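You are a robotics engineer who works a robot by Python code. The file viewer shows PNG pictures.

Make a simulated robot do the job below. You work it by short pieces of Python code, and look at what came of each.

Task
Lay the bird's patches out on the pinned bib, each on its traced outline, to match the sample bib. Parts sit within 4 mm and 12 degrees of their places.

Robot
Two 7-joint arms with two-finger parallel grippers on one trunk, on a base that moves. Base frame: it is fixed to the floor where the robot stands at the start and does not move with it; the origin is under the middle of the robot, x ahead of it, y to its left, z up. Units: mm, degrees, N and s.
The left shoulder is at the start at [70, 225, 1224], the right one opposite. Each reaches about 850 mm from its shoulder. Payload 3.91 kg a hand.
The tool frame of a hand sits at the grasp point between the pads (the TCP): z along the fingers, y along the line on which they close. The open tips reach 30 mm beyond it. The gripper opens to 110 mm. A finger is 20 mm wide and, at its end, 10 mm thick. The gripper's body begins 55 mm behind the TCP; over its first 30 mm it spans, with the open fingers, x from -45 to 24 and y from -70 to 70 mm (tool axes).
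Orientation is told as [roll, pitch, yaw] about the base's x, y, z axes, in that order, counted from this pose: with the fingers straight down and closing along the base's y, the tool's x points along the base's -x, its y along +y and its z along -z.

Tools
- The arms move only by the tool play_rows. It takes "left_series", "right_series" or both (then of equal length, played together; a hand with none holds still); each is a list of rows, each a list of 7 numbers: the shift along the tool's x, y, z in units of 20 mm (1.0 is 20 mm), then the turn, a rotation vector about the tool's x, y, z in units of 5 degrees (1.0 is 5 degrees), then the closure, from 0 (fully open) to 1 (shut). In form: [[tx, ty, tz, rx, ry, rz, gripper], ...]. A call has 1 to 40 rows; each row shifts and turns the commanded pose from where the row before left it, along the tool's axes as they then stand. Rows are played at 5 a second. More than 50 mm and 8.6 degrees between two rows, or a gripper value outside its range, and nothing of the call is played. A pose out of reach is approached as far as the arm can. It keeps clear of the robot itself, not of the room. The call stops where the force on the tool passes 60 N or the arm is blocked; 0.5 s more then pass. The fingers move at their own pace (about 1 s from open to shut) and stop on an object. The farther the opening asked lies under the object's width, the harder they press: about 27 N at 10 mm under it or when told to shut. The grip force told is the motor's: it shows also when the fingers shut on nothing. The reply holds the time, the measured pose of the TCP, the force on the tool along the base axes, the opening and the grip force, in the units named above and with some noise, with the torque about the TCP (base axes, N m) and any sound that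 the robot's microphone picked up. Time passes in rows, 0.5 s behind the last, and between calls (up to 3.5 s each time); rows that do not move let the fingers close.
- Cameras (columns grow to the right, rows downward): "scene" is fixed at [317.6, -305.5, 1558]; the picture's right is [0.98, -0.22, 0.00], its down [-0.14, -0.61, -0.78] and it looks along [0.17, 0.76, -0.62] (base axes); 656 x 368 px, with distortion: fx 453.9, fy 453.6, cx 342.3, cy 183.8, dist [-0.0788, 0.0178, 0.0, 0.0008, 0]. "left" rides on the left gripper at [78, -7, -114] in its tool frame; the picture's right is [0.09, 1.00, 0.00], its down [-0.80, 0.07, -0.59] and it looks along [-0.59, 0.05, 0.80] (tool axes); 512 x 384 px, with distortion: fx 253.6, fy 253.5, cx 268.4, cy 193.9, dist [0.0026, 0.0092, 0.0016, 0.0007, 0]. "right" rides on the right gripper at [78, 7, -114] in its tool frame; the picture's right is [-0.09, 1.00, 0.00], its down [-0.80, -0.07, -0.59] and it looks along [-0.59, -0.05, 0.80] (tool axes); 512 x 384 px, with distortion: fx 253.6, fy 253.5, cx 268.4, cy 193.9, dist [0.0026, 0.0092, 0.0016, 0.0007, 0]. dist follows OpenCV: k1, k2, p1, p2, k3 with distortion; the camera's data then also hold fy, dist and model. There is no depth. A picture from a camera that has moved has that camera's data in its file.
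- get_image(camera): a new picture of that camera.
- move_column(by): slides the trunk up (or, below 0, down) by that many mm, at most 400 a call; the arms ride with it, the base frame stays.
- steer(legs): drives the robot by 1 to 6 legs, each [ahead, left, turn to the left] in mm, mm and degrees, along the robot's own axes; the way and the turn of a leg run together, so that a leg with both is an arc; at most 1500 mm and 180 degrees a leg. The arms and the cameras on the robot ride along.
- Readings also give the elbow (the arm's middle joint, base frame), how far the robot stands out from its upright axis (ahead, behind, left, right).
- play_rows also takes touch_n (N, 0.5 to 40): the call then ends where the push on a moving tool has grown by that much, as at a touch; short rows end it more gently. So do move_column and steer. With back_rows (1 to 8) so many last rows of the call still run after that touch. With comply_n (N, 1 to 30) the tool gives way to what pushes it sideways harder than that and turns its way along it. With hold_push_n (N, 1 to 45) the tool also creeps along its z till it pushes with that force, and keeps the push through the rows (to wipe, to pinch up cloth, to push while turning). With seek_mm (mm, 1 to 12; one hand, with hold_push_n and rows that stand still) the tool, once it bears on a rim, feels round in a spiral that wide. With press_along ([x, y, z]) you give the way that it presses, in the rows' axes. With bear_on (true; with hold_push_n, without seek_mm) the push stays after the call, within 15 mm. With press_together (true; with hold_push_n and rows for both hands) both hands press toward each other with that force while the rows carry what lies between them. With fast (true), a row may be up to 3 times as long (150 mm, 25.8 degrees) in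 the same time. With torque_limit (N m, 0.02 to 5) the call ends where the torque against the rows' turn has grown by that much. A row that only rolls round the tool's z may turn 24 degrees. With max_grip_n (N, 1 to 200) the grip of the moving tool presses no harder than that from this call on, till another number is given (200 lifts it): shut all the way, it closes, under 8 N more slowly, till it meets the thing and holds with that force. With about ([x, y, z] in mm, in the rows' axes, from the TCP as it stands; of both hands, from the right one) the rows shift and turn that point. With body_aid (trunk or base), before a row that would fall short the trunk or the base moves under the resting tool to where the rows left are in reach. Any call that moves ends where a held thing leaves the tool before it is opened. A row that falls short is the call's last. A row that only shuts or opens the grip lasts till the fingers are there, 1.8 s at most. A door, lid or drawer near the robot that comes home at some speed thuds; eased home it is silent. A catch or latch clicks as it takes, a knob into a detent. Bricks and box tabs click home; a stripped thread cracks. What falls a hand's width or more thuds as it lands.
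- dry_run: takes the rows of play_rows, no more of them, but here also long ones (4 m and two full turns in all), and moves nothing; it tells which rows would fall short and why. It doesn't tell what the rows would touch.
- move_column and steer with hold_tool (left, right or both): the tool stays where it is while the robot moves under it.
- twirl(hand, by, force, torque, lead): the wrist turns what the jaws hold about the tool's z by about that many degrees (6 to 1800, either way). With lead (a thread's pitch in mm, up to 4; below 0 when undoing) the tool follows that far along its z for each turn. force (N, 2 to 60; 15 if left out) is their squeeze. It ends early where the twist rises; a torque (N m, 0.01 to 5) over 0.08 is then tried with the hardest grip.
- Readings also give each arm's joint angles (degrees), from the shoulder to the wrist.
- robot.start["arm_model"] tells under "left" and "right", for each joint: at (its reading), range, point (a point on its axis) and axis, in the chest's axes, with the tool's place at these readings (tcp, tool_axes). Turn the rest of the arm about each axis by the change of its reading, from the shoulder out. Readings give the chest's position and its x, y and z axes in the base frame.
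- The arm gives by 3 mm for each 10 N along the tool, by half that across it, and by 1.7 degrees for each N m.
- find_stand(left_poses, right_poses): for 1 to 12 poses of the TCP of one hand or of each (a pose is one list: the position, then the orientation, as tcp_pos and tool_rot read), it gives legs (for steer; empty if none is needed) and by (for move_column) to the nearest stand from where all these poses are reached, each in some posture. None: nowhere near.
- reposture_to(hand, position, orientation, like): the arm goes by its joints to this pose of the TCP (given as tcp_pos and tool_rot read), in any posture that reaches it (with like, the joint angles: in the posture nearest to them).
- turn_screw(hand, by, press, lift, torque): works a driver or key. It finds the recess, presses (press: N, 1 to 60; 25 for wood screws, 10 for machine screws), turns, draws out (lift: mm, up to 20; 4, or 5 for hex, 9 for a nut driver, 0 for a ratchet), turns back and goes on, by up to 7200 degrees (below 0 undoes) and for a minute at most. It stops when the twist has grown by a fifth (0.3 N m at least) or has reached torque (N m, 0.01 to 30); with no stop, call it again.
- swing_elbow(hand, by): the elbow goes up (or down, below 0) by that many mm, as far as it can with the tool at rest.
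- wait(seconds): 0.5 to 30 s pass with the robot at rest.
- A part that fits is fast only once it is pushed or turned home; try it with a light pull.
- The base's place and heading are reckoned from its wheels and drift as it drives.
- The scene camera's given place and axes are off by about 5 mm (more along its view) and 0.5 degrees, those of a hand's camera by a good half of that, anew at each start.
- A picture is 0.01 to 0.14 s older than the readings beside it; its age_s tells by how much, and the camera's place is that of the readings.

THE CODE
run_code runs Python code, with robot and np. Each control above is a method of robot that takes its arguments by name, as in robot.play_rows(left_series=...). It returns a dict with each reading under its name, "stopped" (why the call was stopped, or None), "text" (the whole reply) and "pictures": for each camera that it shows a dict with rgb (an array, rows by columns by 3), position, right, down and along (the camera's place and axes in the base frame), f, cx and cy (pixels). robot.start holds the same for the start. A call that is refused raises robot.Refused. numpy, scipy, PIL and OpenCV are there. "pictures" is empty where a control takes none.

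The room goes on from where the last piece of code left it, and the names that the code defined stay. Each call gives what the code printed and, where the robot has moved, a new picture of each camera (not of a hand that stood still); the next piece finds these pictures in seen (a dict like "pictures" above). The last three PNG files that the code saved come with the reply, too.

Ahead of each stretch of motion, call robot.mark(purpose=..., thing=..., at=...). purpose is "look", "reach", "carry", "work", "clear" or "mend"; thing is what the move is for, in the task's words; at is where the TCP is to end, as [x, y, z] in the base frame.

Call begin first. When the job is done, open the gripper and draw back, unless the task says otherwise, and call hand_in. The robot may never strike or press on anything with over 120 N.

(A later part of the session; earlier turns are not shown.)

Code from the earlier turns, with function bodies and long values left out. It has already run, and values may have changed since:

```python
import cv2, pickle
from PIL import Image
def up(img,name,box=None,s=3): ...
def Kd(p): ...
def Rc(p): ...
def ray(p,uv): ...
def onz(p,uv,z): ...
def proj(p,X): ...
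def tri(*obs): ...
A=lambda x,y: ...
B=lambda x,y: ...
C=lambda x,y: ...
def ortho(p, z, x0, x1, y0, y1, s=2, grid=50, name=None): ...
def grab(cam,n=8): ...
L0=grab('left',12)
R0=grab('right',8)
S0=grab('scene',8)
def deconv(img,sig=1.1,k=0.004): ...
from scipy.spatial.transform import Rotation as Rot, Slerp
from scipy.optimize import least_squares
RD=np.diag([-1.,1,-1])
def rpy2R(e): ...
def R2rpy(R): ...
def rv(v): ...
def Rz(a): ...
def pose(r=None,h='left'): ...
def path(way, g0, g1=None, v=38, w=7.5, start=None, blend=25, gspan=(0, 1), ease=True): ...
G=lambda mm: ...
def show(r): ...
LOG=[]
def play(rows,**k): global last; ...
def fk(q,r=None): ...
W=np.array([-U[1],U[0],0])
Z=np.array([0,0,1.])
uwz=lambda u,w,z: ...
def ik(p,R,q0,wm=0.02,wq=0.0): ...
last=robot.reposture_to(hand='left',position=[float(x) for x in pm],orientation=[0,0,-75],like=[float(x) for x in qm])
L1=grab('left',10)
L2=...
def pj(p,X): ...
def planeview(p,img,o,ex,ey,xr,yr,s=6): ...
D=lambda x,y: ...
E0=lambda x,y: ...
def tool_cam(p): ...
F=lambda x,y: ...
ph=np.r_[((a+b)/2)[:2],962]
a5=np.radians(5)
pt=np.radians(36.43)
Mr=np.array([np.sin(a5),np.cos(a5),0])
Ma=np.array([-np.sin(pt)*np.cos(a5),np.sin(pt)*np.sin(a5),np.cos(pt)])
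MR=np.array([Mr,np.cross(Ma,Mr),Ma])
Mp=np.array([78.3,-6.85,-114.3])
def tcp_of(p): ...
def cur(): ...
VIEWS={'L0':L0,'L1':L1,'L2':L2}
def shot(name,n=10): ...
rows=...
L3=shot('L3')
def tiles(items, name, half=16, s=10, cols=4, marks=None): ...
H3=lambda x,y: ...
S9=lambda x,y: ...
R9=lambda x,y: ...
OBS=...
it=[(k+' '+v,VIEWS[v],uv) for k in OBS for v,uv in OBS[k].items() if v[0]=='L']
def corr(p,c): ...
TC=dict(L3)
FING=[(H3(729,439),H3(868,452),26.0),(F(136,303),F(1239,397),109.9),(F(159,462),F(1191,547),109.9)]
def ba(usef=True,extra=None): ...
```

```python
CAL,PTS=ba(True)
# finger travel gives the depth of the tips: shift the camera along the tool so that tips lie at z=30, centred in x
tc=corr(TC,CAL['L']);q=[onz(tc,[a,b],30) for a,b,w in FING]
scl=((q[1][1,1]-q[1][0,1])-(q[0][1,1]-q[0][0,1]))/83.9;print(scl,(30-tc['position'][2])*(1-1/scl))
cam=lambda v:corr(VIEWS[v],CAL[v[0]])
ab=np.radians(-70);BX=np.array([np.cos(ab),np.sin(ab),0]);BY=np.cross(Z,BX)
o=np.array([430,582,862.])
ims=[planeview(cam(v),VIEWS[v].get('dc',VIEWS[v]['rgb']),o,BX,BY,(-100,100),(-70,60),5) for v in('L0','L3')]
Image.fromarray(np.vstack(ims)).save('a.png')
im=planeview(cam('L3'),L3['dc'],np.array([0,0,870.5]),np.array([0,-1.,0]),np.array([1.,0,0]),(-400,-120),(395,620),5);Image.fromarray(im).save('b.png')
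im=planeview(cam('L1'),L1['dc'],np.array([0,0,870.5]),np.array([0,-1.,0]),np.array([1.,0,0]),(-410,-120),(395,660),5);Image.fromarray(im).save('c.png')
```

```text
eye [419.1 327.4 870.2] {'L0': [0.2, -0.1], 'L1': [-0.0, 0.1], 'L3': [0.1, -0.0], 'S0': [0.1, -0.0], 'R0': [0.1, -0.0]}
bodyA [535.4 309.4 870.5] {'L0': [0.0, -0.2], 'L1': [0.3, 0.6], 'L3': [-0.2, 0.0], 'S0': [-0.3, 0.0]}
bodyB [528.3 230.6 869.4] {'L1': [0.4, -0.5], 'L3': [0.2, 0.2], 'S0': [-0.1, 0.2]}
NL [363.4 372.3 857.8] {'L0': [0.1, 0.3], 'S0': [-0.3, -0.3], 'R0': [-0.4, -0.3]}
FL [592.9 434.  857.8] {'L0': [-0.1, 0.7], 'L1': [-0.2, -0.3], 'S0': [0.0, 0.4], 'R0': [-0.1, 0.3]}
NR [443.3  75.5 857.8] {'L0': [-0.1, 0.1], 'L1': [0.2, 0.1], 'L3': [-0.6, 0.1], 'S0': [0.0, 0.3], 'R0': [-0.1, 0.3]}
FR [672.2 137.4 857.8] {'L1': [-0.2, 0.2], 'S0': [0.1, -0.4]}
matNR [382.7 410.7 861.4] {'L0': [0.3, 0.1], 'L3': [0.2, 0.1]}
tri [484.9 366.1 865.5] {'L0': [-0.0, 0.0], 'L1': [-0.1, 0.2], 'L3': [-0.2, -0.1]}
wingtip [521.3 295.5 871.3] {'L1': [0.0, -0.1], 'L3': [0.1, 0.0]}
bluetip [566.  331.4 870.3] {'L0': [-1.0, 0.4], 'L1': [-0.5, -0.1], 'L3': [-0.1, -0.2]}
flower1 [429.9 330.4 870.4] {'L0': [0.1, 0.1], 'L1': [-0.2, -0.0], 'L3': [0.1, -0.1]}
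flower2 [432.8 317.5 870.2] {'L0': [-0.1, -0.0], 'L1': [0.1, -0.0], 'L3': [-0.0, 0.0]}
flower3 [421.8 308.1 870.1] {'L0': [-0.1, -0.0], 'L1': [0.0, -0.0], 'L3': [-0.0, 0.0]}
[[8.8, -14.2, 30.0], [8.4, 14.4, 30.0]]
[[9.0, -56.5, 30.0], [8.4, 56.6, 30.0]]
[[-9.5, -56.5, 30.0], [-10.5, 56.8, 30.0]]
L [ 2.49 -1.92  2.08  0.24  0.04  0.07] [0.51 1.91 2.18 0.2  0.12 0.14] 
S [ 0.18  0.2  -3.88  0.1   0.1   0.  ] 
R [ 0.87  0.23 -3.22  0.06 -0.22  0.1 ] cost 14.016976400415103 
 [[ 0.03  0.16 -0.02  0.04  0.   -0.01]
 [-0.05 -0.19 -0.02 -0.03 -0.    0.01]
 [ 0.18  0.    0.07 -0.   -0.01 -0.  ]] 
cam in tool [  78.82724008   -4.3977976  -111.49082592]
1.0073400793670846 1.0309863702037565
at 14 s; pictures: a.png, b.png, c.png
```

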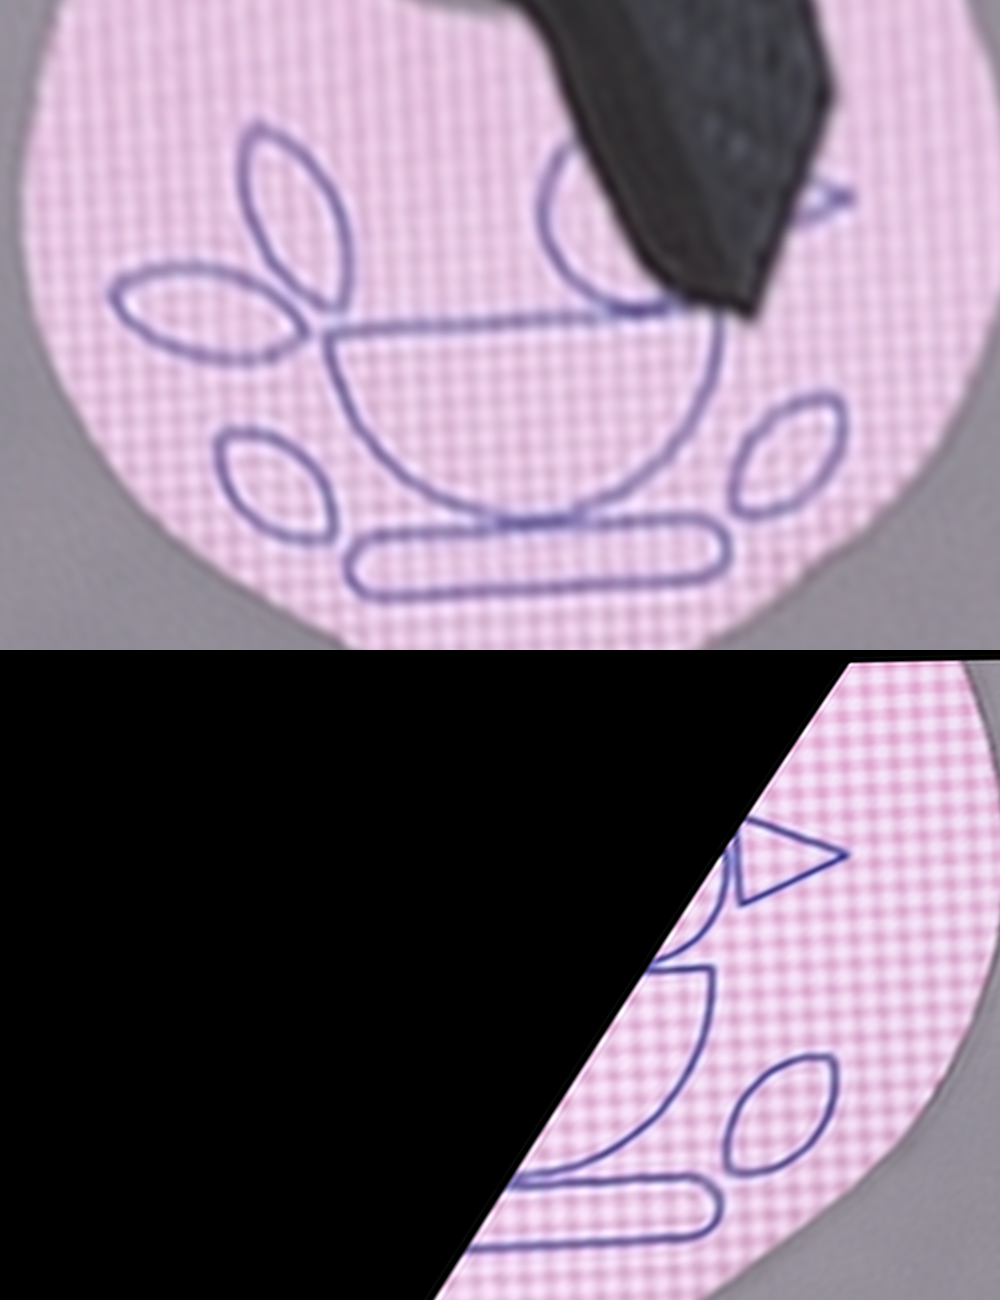

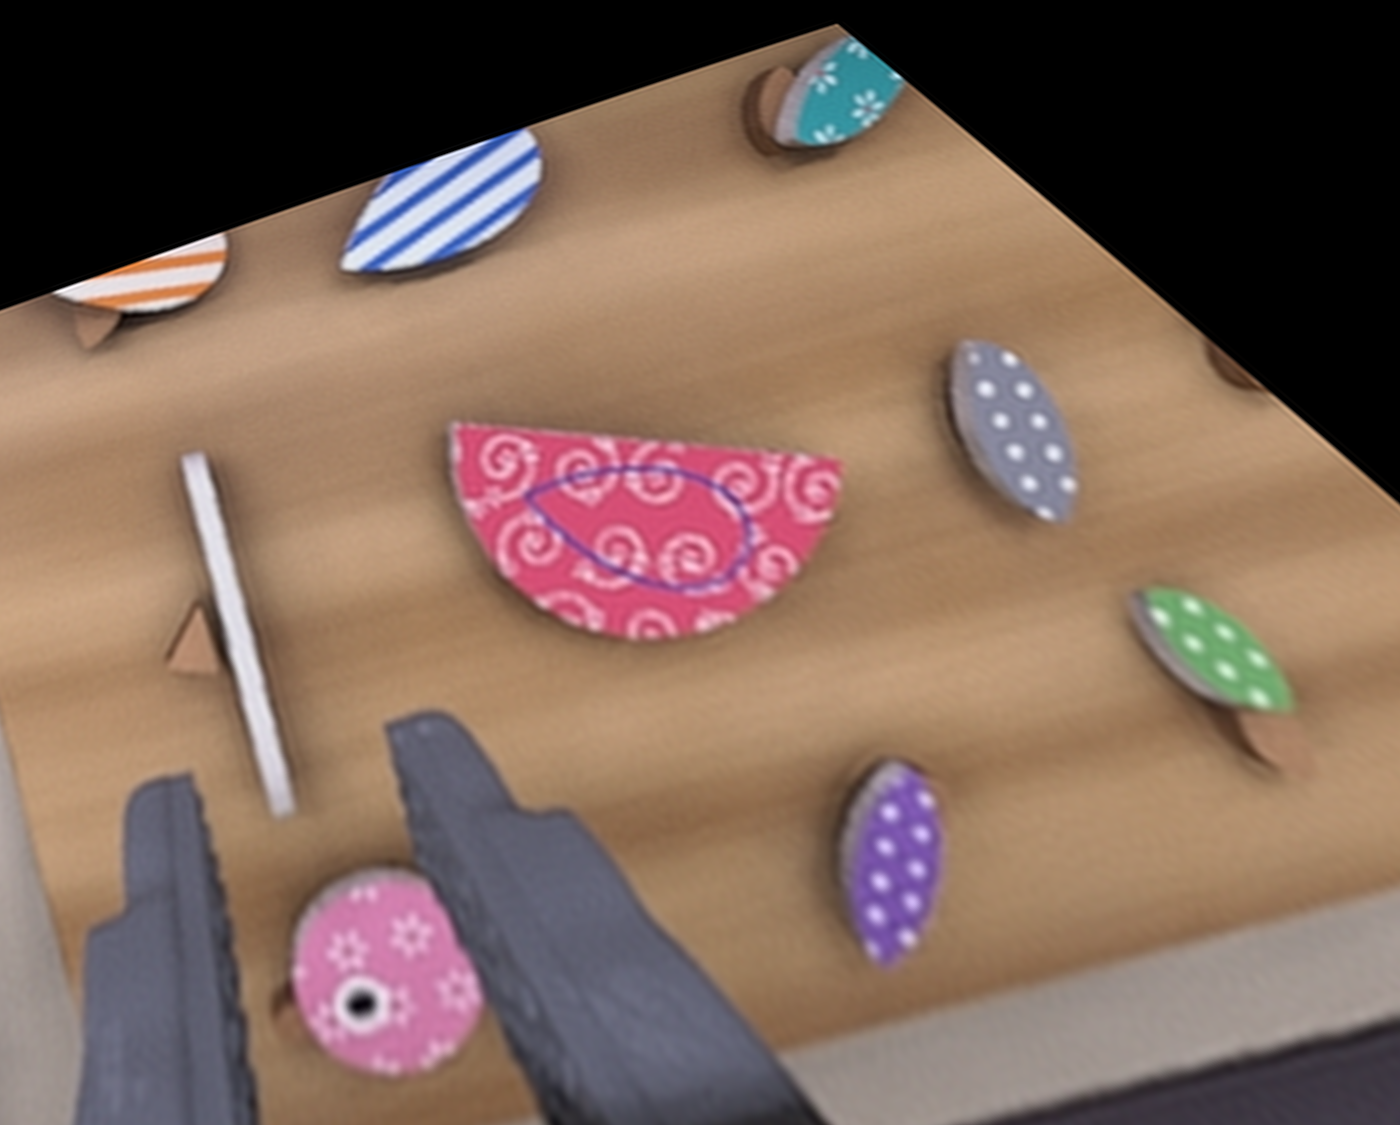

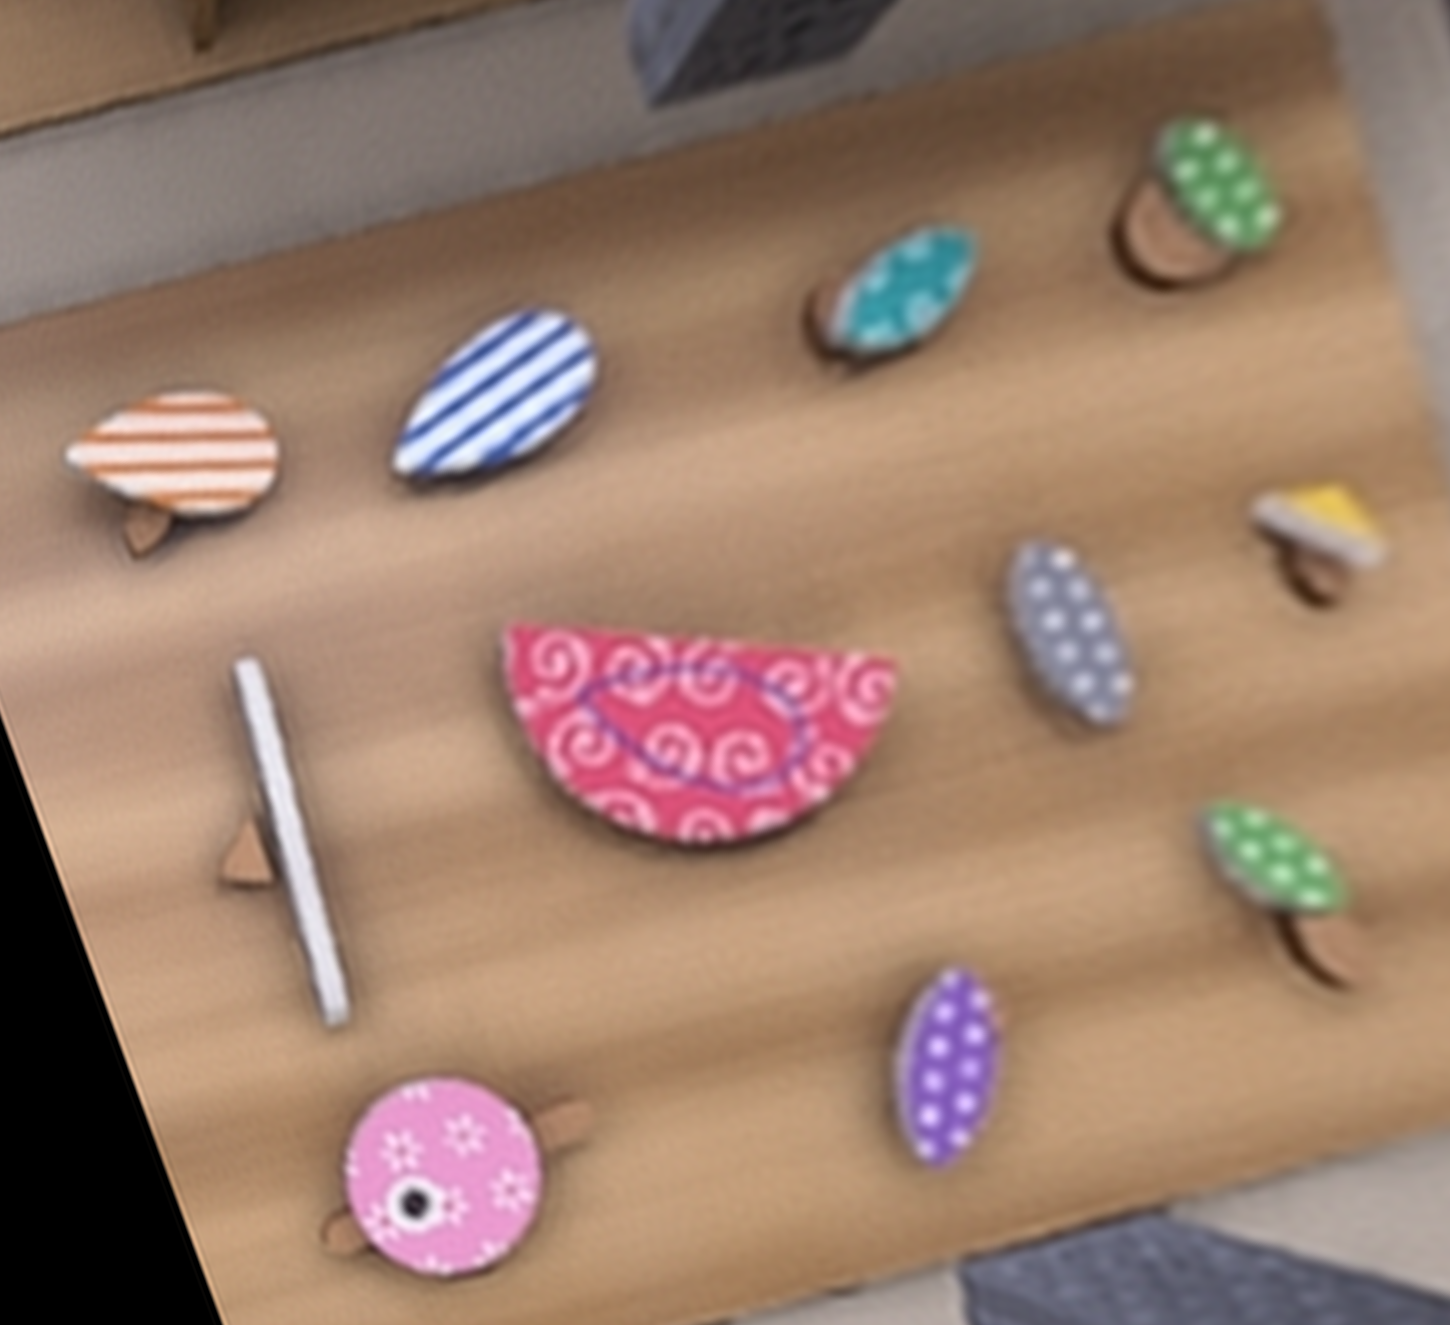

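```python
TIP=np.array([-0.6,0,29.3])
def tipnow():
    t,R=cur();return t+R@TIP,R
def tw(tip,R): return (np.array(tip,float)-R@TIP,R)
def rep():
    t,R=tipnow();print('tip',t.round(2),R2rpy(R).round(2));return t,R
def mark(pu,th,tip,R): robot.mark(purpose=pu,thing=th,at=[float(x) for x in tw(tip,R)[0]])
dirv=lambda a:np.array([np.cos(np.radians(a)),np.sin(np.radians(a)),0])
Rg=Rz(-166)@RD;tg=np.array([492.3,351.9,863.3])+19*dirv(14)
mark('reach','branch patch',tg,Rg)
rows,_=path([tw(tg+[0,0,30],Rg),tw(tg,Rg)],G(26),v=22,start=cur())
play(rows);print(tg);rep()
L4=shot('L4',8);up(L4['dc'],'a.png',(100,0,440,240),4)
```

```text
None {'tcp_pos': [512.0, 356.3, 892.2], 'tool_rot': [-0.2, 0.0, -165.8], 'contact_force': [0.3, 0.6, -0.4], 'moment': [0.0, 0.02, -0.01], 'grip_width': 26.0, 'finger_force': 0.1, 'joint angles': [105.5, 52.6, -126.1, 87.0, -66.9, 10.3, -42.2], 'elbow': [260.5, 455.7, 1263.4]} t 15.2
  > left joints allow a turn about the tool's z of: [130.0, -220.0]
[510.7356188  356.49651602 863.3       ]
tip [512.05 356.64 863.27] [-2.1000e-01 -6.0000e-02 -1.6569e+02]
L4 tcp by camera [512.7 356.7 892.6] [-2.1000e-01 -6.0000e-02 -1.6569e+02]
at 15 s; pictures: scene, left, a.png
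```

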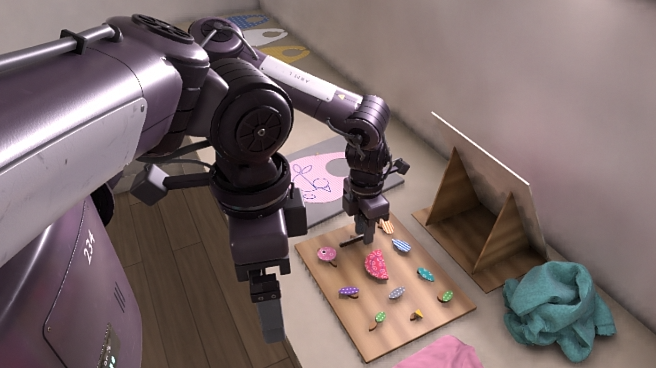

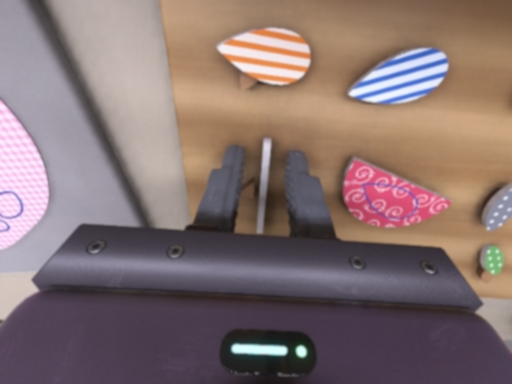

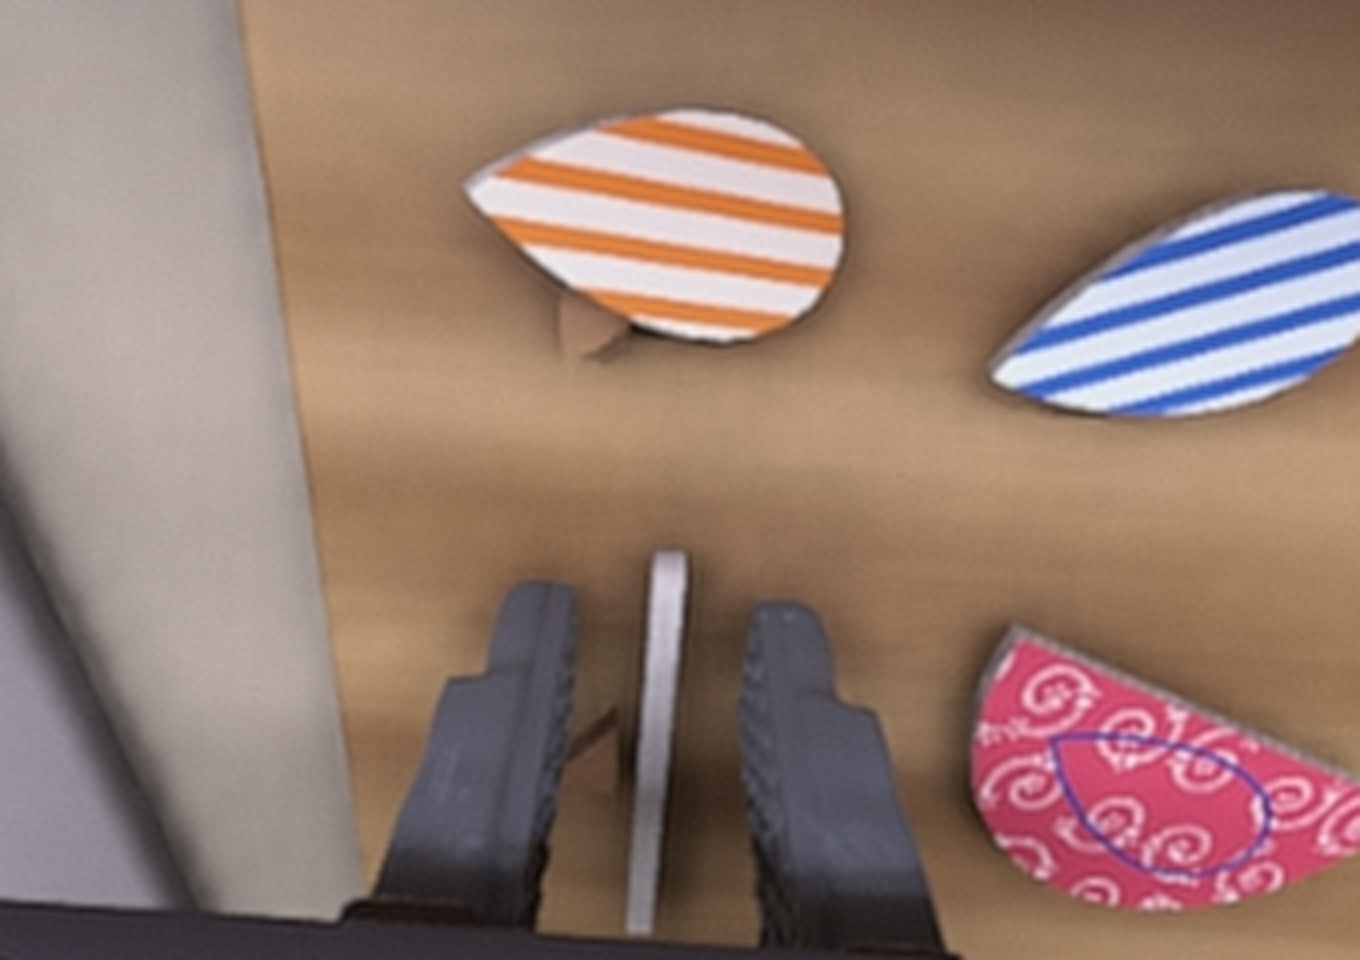

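```python
play([[0,0,0,0,0,0,1]],max_grip_n=8)
t0,R0g=tipnow()
if last['left_grip_width']>1.5:
    cb=o+7.3*BX-52*BY;ab=-66.9
    tp=cb+8.5*dirv(ab+90)-20.3*dirv(ab);tp[2]=869;Rp=Rz(ab)@RD
    mark('carry','branch patch',tp,Rp)
    rows,_=path([tw(t0+[0,0,30],R0g),tw(t0*.75+tp*.25+[0,0,75],Rz(-141)@RD),tw(tp+[0,0,62],Rp)],1,start=cur())
    play(rows);print(tp);rep()
    L5=shot('L5',10);up(L5['dc'],'a.png',(100,0,480,240),4)
```

```text
None {'tcp_pos': [513.6, 356.1, 892.7], 'tool_rot': [0.1, -0.4, -165.7], 'contact_force': [-0.3, -0.4, -0.1], 'mean force': [0.05, -0.13, -0.11], 'moment': [-0.01, 0.0, 0.02], 'grip_width': 3.4, 'finger_force': 8.5, 'joint angles': [105.4, 52.5, -126.0, 86.5, -67.0, 10.9, -42.5], 'elbow': [264.0, 453.6, 1267.5]} t 17.2
  > left joints allow a turn about the tool's z of: [130.0, -220.0]
None {'tcp_pos': [406.2, 542.6, 964.1], 'tool_rot': [0.3, 0.1, -83.4], 'contact_force': [0.1, 0.6, -0.7], 'moment': [-0.03, -0.01, 0.02], 'grip_width': 3.4, 'finger_force': 8.8, 'joint angles': [142.1, 81.7, -147.6, 87.4, -84.1, 6.6, 9.2], 'elbow': [115.2, 520.6, 1253.6]} t 20.3
  > left hand out of reach, approached as far as the arm can: row 13 (row 13: joint 3, 5 at its end (1 is at the shoulder); short by 8.0 mm and 3.0 degrees)
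  > left joints allow a turn about the tool's z of: [180.0, -160.0]
[383.48677003 579.3624383  869.        ]
tip [406.16 542.71 934.17] [ 2.600e-01  5.000e-02 -8.337e+01]
L5 tcp by camera [406.  543.3 963.5] [ 2.600e-01  5.000e-02 -8.337e+01]
at 20 s; pictures: scene, left, a.png
```

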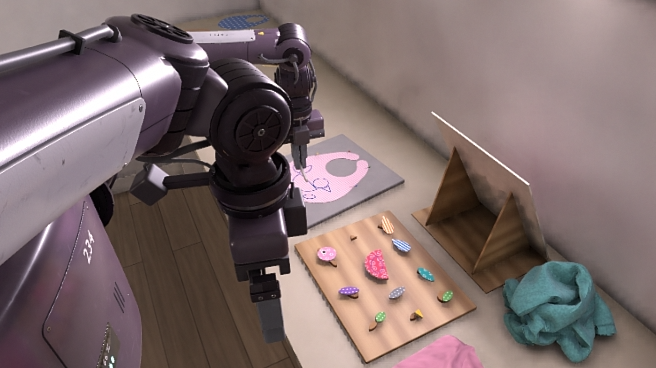

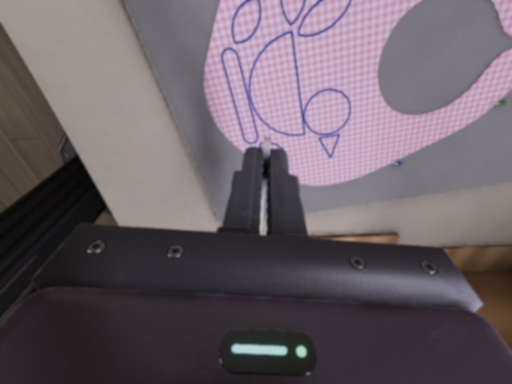

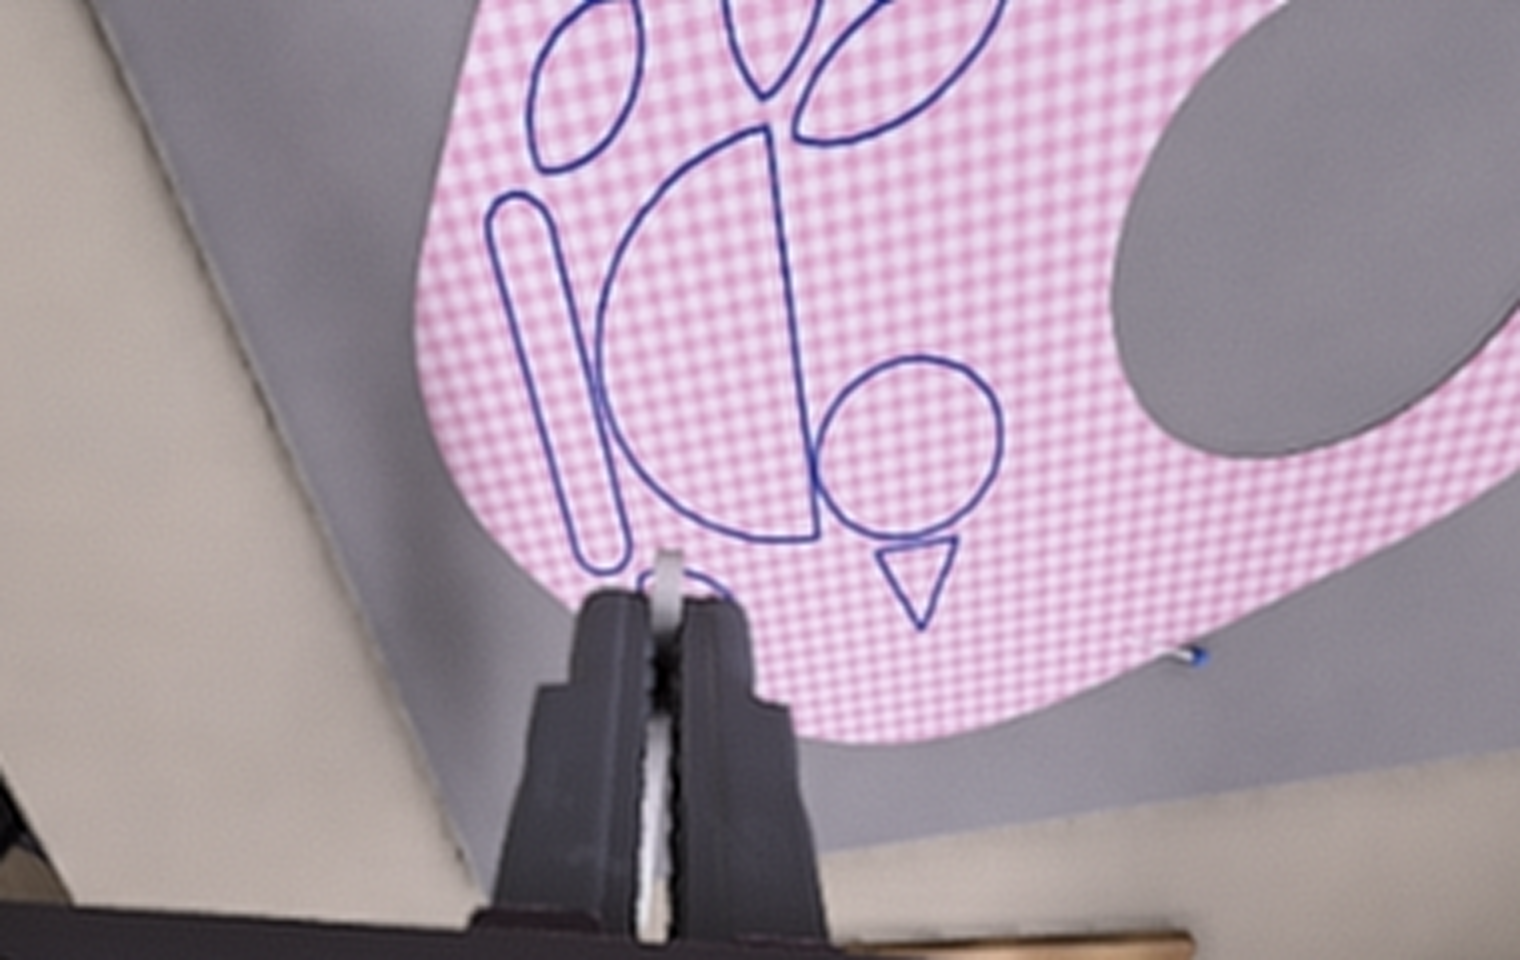

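```python
print(last['text'])
for dz in (0,100,150,200):
    for nm,p,R in [('place',[384,579,898],Rz(-67)@RD),('hover',[400,640,960],Rz(-120)@RD),('body',[515,270,895],Rz(-90)@RD),('far',[625,160,890],Rz(-90)@RD)]:
        print(dz,nm,*ik(np.array(p,float)-[0,0,dz],R,np.array([70,50,-80,70,-60,0,0.])))
def lens(L,Wd,n=60,e=.75):
    t=np.linspace(0,2*np.pi,n,endpoint=False);x=np.cos(t);return np.c_[x*L/2,np.sign(np.sin(t))*(1-x*x)**e*Wd/2]
c5=cam('L5')
im=planeview(c5,L5['dc'],np.array([427.5,576,863.]),dirv(-66.9),dirv(23.1),(-95,85),(-60,55),8)
for x in range(-90,90,10):cv2.line(im,((x+95)*8,0),((x+95)*8,8),(0,0,0),1)
Image.fromarray(im).save('a.png')
G4=lambda x,y:(100+(x+.5)/4-.5,(y+.5)/4-.5)
print(tri((c5,G4(921,630)),(cam('L3'),H3(108,204))),tri((c5,G4(877,552)),(cam('L3'),H3(45,246))),tri((c5,G4(818,537)),(cam('L3'),H3(52,297))),tri((c5,G4(768,126)),(cam('L0'),B(1122,369))))
```

```text
t: 20.3
left_tcp_pos: [406.2, 542.6, 964.1]
left_tool_rot: [0.3, 0.1, -83.4]
left_contact_force: [0.1, 0.6, -0.7]
left_moment: [-0.03, -0.01, 0.02]
left_grip_width: 3.4
left_finger_force: 8.8
left_joint angles: [142.1, 81.7, -147.6, 87.4, -84.1, 6.6, 9.2]
left_elbow: [115.2, 520.6, 1253.6]
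left hand out of reach, approached as far as the arm can: row 13 (row 13: joint 3, 5 at its end (1 is at the shoulder); short by 8.0 mm and 3.0 degrees)
right_tcp_pos: [306.8, 8.2, 1197.0]
right_tool_rot: [-0.1, 0.1, 0.1]
right_contact_force: [0.1, 0.1, 0.2]
right_moment: [-0.02, 0.01, -0.02]
right_grip_width: 110.2
right_finger_force: 0.0
right_joint angles: [159.8, 15.5, -109.1, 117.4, -53.2, 59.2, -159.2]
right_elbow: [180.1, -284.6, 1497.9]
left joints allow a turn about the tool's z of: [180.0, -160.0]
trunk travel left (down, up): [-719.0, 221.0]
robot x, y, heading: [1.3, 1.2, -0.1]
stands out: [464.0, 265.0, 645.0, 351.0]
chest position: [3.3, 2.5, 1222.7]
chest axes: [[1.0, 0.0, -0.0028], [0.0, 1.0, -0.0022], [0.0028, 0.0022, 1.0]]
0 place [ 60.  86. -70.  79. -81.  -0.  16.] 0.0 [ 108.  524. 1209.]
0 hover [ 120.   78. -130.   62.  -84.   10.  -48.] 0.0 [ 142.  516. 1250.]
0 body [ 100.   45. -118.   89.  -70.    7.   44.] 0.0 [ 293.  425. 1254.]
0 far [  95.   11. -123.   50.  -68.   24.   42.] 0.0 [ 367.  268. 1240.]
100 place [ 51.  80. -75.  72. -66.   1.  14.] 0.0 [ 131.  517. 1180.]
100 hover [ 73.  77. -90.  56. -75.   6. -50.] 0.0 [ 154.  513. 1198.]
100 body [  80.   43. -106.   79.  -66.   -3.   36.] 0.0 [ 299.  415. 1177.]
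100 far [  81.    5. -124.   34.  -62.   23.   38.] 0.0 [ 366.  234. 1167.]
150 place [ 46.  74. -76.  65. -60.   2.  13.] 0.0 [ 147.  509. 1156.]
150 hover [ 66.  73. -89.  51. -68.   8. -50.] 0.0 [ 168.  506. 1178.]
150 body [ 70.  40. -99.  71. -64.  -7.  30.] 0.0 [ 296.  404. 1136.]
150 far [  77.   -1. -143.   27.  -47.   36.   49.] 0.0 [ 358.  206. 1138.]
200 place [ 42.  67. -75.  55. -55.   3.   9.] 0.0 [ 164.  494. 1125.]
200 hover [ 60.  67. -91.  43. -61.  12. -50.] 0.0 [ 188.  494. 1154.]
200 body [ 59.  36. -89.  60. -62. -13.  21.] 0.0 [ 289.  385. 1092.]
200 far [  66.   -6. -147.   12.  -41.   39.   50.] 8.5 [ 335.  184. 1085.]
(array([472.3, 521.2, 864.4]), [0.3, 0.3]) (array([456. , 537.7, 864.1]), [0.3, 0.3]) (array([442.3, 538.7, 864.2]), [0.5, 0.5]) (array([411.3, 610.2, 866.2]), [0.0, 0.0])
at 20 s; pictures: a.png
```

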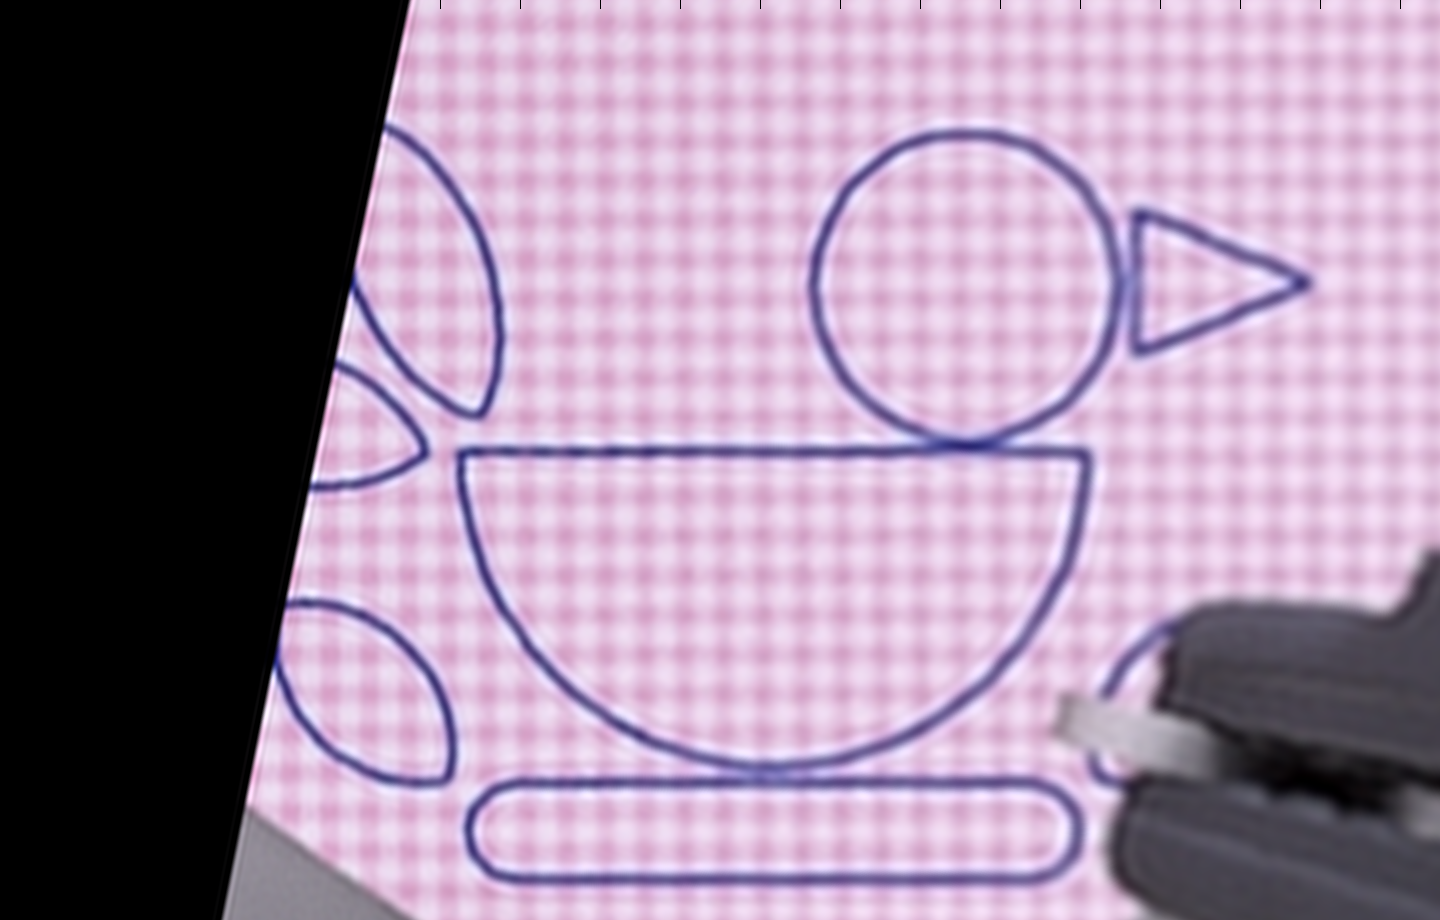

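```python
def poly(P,n=60):
    P=np.array(P,float);Q=np.r_[P,P[:1]];d=np.r_[0,np.cumsum(np.linalg.norm(np.diff(Q,axis=0),axis=1))];t=(np.arange(n)+.5)/n*d[-1]
    return np.c_[np.interp(t,d,Q[:,0]),np.interp(t,d,Q[:,1])]
arc=lambda r,a,b,n=30:r*np.c_[np.cos(np.radians(np.linspace(a,b,n))),np.sin(np.radians(np.linspace(a,b,n)))]
rot2=lambda P,a:P@np.array([[np.cos(np.radians(a)),np.sin(np.radians(a))],[-np.sin(np.radians(a)),np.cos(np.radians(a))]])
SH={'body':poly(arc(39,180,360),90),'head':poly(arc(19,0,354,60)),'beak':poly([(-7.33,9),(-7.33,-9),(14.67,0)],45),
 'branch':poly(np.r_[arc(6,-90,90)+[32,0],arc(6,90,270)-[32,0]],90),'leaf':poly(lens(29,18,200)),'tail':poly(lens(40,18,200))}
LAY={'body':('body',0,0,0),'head':('head',23.9,20.5,0),'beak':('beak',52.4,21,0),'branch':('branch',0,-47,0),'leafL':('leaf',-51,-30,135),'leafR':('leaf',51,-30,45),'teal':('tail',-62.5,5,165),'purple':('tail',-44.5,23,115)}
from scipy.optimize import minimize
from scipy.ndimage import map_coordinates,gaussian_filter
BIB=np.array([428.3,574.3,864.2,-66.9])
def b2w(P,z=0,B=None):
    B=BIB if B is None else B;Q=rot2(np.atleast_2d(P),B[3])+B[:2];return np.c_[Q,np.full(len(Q),B[2]+z)]
def w2b(X): return rot2(np.atleast_2d(X)[:,:2]-BIB[:2],-BIB[3])
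def outl(k,l=None,sh=None):
    s,x,y,a=l or LAY[k];return rot2(SH[s] if sh is None else sh,a)+[x,y]
def blue(v,sg):
    a=VIEWS[v]['dc'].astype('f4');return gaussian_filter(np.clip((a[...,2]-a[...,0])/(a[...,2]+a[...,0]+20)+.03,0,1)*(a[...,2]>95),sg)
def samp(im,uv): return map_coordinates(im,[uv[:,1],uv[:,0]],order=1,cval=0)
def nm(f,x0,st): 
    x0=np.array(x0,float);return minimize(f,x0,method='Nelder-Mead',options=dict(initial_simplex=np.r_[[x0],x0+np.diag(st)],xatol=.01,fatol=1e-6,maxiter=3000)).x
CV={v:cam(v) for v in('L0','L3','L5')};BL={v:blue(v,.8) for v in CV}
allp=np.vstack([outl(k) for k in('body','head','beak','branch')])
for sg in(2,.8):
    BL={v:blue(v,sg) for v in CV}
    BIB=nm(lambda B:-sum(samp(BL[v],pj(CV[v],b2w(allp,0,B))).sum() for v in CV),BIB,[1,1,1,1])
print(BIB.round(2))
for k in LAY:
    s=LAY[k][0]
    if s in('leaf','tail'):
        x=nm(lambda x:-sum(samp(BL[v],pj(CV[v],b2w(outl(k,(s,*x[:3]),poly(lens(x[3],x[4],200,x[5])))))).sum() for v in CV),[*LAY[k][1:],29 if s=='leaf' else 40,18,.75],[1,1,2,1,1,.05])
    else:x=nm(lambda x:-sum(samp(BL[v],pj(CV[v],b2w(outl(k,(s,*x[:3]),SH[s]*x[3])))).sum() for v in CV),[*LAY[k][1:],1],[.5,.5,1,.01])
    print(k,x.round(2))
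robot.mark(purpose='carry',thing='branch patch',at=[float(x) for x in tw(tp,Rp)[0]])
last=robot.move_column(by=110,hold_tool='left');LOG.append(last);show(last);rep()
rows,_=path([tw(tp+[0,0,35],Rp),tw(tp+[0,0,6],Rp)],1,start=cur());print(robot.dry_run(left_series=rows)['text'])
```

```text
[426.79 574.48 864.42 -66.6 ]
body [-0.22 -0.01  0.61  0.99]
head [23.99 20.16 -0.2   0.99]
beak [52.35 21.15 -1.01  0.99]
branch [ -0.3  -47.04   0.29   0.99]
leafL [-50.81 -30.07 133.95  29.62  16.12   0.82]
leafR [ 50.61 -29.62  45.45  29.77  15.42   0.7 ]
teal [-62.48   5.16 164.8   39.88  17.54   0.76]
purple [-43.97  23.3  111.85  40.92  16.63   0.78]
None {'tcp_pos': [406.0, 542.6, 963.7], 'tool_rot': [0.3, 0.1, -83.5], 'contact_force': [-0.4, 0.7, 0.2], 'moment': [0.01, -0.02, 0.0], 'grip_width': 3.4, 'finger_force': 9.2, 'joint angles': [119.4, 77.5, -146.7, 84.5, -62.3, 8.3, 12.5], 'elbow': [146.0, 517.6, 1359.8]} t 22.6
tip [406.43 543.58 933.24] [  0.18   0.13 -83.44]
every row is in reach
at 23 s; pictures: scene, right
```

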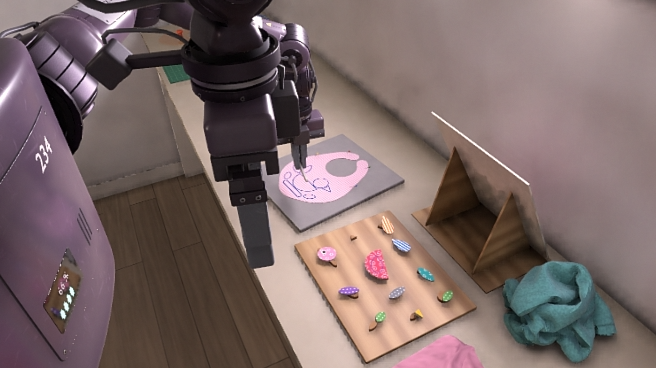

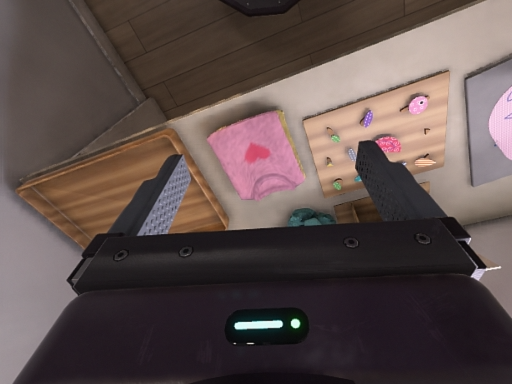

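```python
LAY.update({'head':('head',24,20.2,0),'beak':('beak',52.35,21.1,0),'leafL':('leaf',-50.8,-29.9,134.5),'leafR':('leaf',50.7,-29.8,45.5),'teal':('tail',-62.5,5.2,165),'purple':('tail',-44,23.3,112)})
SH['leaf']=poly(lens(29.7,15.8,200,.76));SH['tail']=poly(lens(40.3,17,200,.77))
def go(way,g0,g1=None,pk={},**k):
    rows,ps=path([tw(*w) for w in way],g0,g1,start=cur(),**k)
    d=robot.dry_run(left_series=rows)['text']
    if 'every row' not in d: raise RuntimeError(d)
    play(rows,**pk);t,R=rep();print('err',(t-way[-1][0]).round(2),len(rows),'rows')
Rp=Rz(BIB[3])@RD;tp=b2w([-21,-39.3],5.5)[0]
mark('carry','branch patch',tp,Rp)
go([(tp+[0,0,32],Rp),(tp+[0,0,4],Rp)],1,v=25)
L6=shot('L6',8)
def overlay(v,name,box=(100,0,440,240),s=4,curves=(),keys=None,zz=0):
    c=cam(v);p=VIEWS[v];im=cv2.resize(p.get('dc',p['rgb'])[box[1]:box[3],box[0]:box[2]],None,fx=s,fy=s,interpolation=cv2.INTER_CUBIC)
    for X,col in [(b2w(outl(k),zz),(0,255,0)) for k in (LAY if keys is None else keys)]+[(X,(255,255,0)) for X in curves]:
        for u in (pj(c,X)-box[:2]+.5)*s-.5:
            if abs(u).max()<1e4:cv2.circle(im,(int(round(u[0])),int(round(u[1]))),1,col,-1)
    if name:Image.fromarray(im).save(name)
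    return im
overlay('L6','a.png');
```

```text
None {'tcp_pos': [382.4, 577.6, 905.2], 'tool_rot': [0.2, 0.2, -66.6], 'contact_force': [-0.6, -0.1, 0.0], 'moment': [0.0, -0.02, 0.05], 'grip_width': 3.4, 'finger_force': 8.9, 'joint angles': [97.2, 78.9, -132.8, 76.5, -55.0, 8.8, 23.5], 'elbow': [146.0, 516.5, 1325.9]} t 24.2
  > left joints allow a turn about the tool's z of: [190.0, -150.0]
tip [381.78 576.99 874.87] [  0.22   0.12 -66.47]
err [-0.6  -1.15  0.95] 6 rows
L6 tcp by camera [381.5 577.4 904.2] [  0.22   0.12 -66.47]
at 24 s; pictures: scene, left, a.png
```

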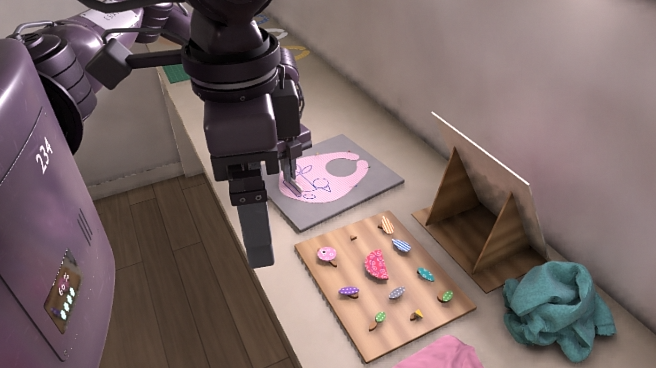

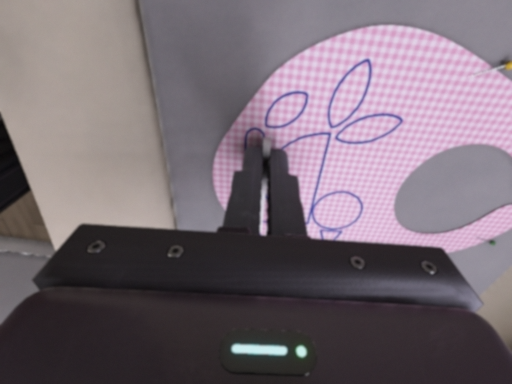

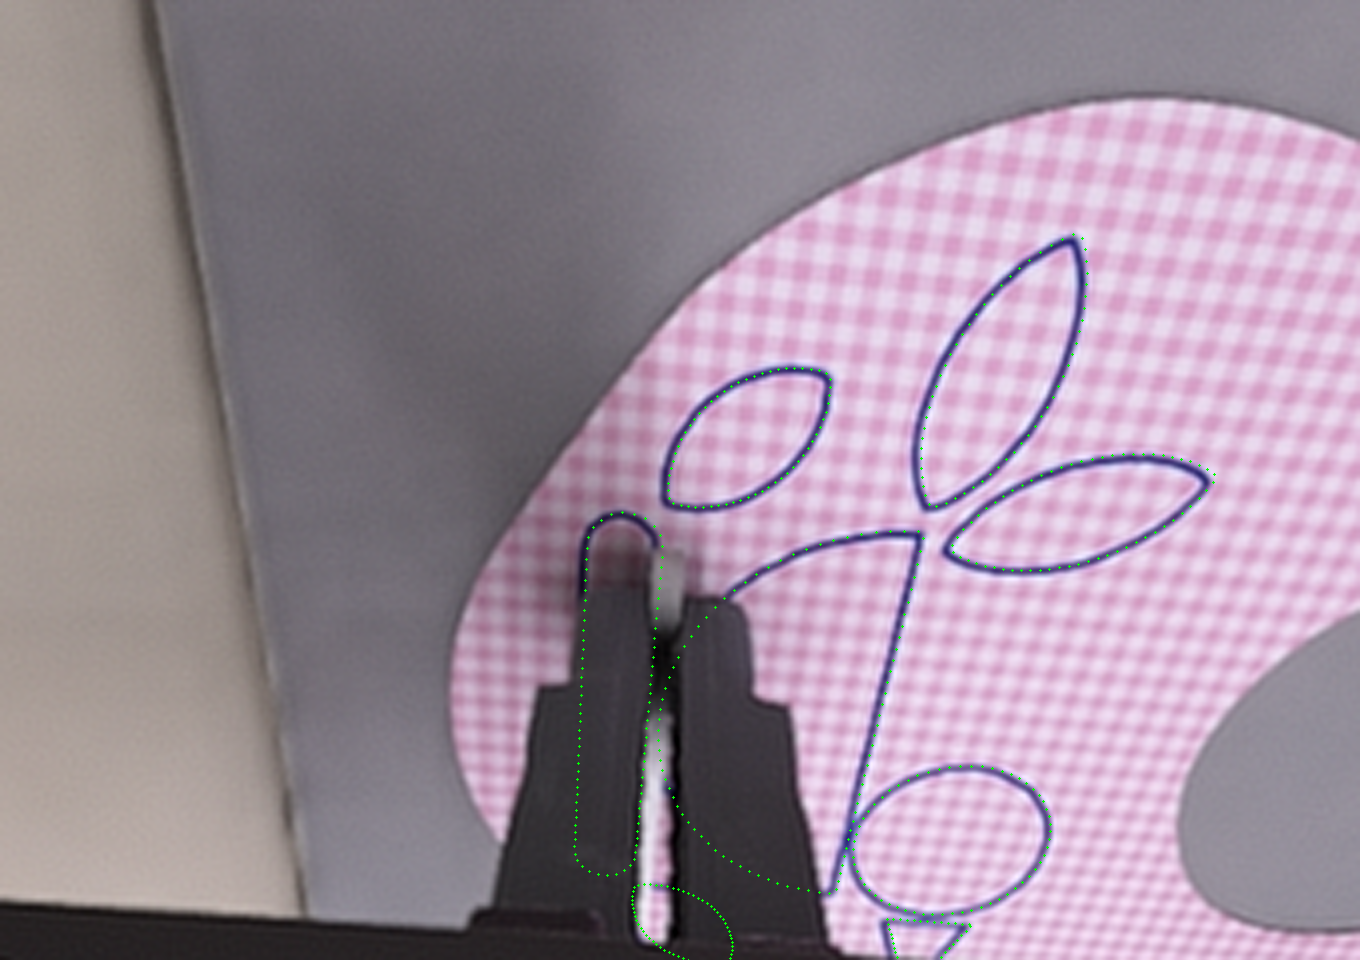

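```python
go([(tp+[0,0,-1.0],Rp)],1,v=1.6,pk=dict(touch_n=2.0));print(w2b(tipnow()[0]))
```

```text
None {'tcp_pos': [382.1, 578.0, 897.6], 'tool_rot': [-0.2, -0.2, -66.7], 'contact_force': [-0.7, 0.0, 0.7], 'moment': [0.0, 0.01, -0.03], 'grip_width': 3.4, 'finger_force': 8.8, 'joint angles': [87.0, 78.6, -122.0, 74.1, -55.9, 8.6, 21.6], 'elbow': [144.5, 515.9, 1317.4]} t 25.7
  > left joints allow a turn about the tool's z of: [200.0, -150.0]
tip [382.44 579.5  867.67] [ -0.2   -0.29 -66.68]
err [ 0.06  1.35 -1.25] 6 rows
[[-22.21242199 -38.70963101]]
at 26 s; pictures: scene, left
```

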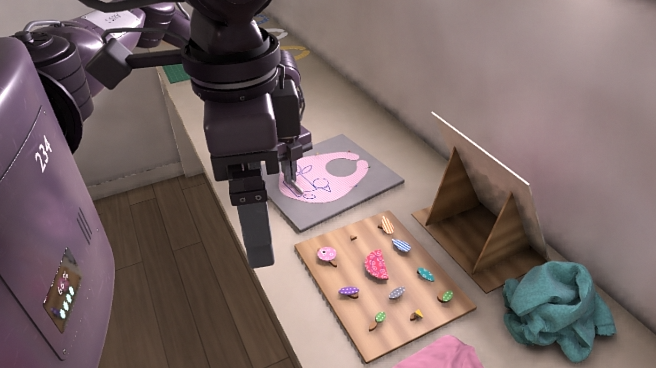

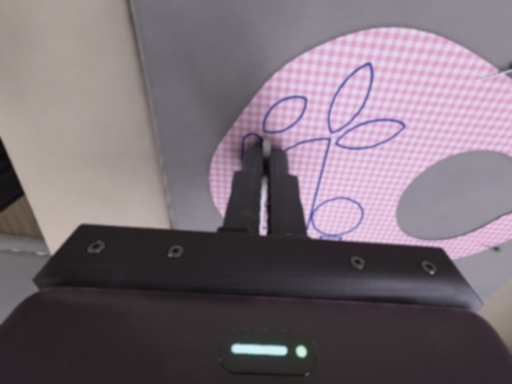

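```python
L7=shot('L7',8);S1=grab('scene',4);VIEWS['S1']=S1
def bibfit(v,keys):
    c=cam(v);P=np.vstack([outl(k) for k in keys]);B=BIB
    for sg in(2,.8):
        bl=blue(v,sg);B=nm(lambda B:-samp(bl,pj(c,b2w(P,0,B))).sum(),B,[.7,.7,.7,.5])
    return B
for v in('L5','L6','L7'):print(v,(bibfit(v,list(LAY))-BIB).round(2))
for p in(L4,L6,L7):p['br']={'rgb':np.clip(255*(p['dc']/255.)**.7,0,255).astype('u1')}
tiles([(n,p['br'],(265,150)) for n,p in(('L4',L4),('L6',L6),('L7',L7))]+[(n,p['br'],(264,205)) for n,p in(('L4',L4),('L6',L6),('L7',L7))],'a.png',half=28,s=8,cols=3)
overlay('S1','b.png',(265,150,345,215),14);
```

```text
L7 tcp by camera [382.2 580.2 897. ] [ -0.2   -0.29 -66.68]
L5 [-0.23 -0.18  0.09 -0.28]
L6 [-0.28 -0.8  -0.41 -0.13]
L7 [-0.46  0.32 -1.34 -0.28]
at 26 s; pictures: a.png, b.png
```

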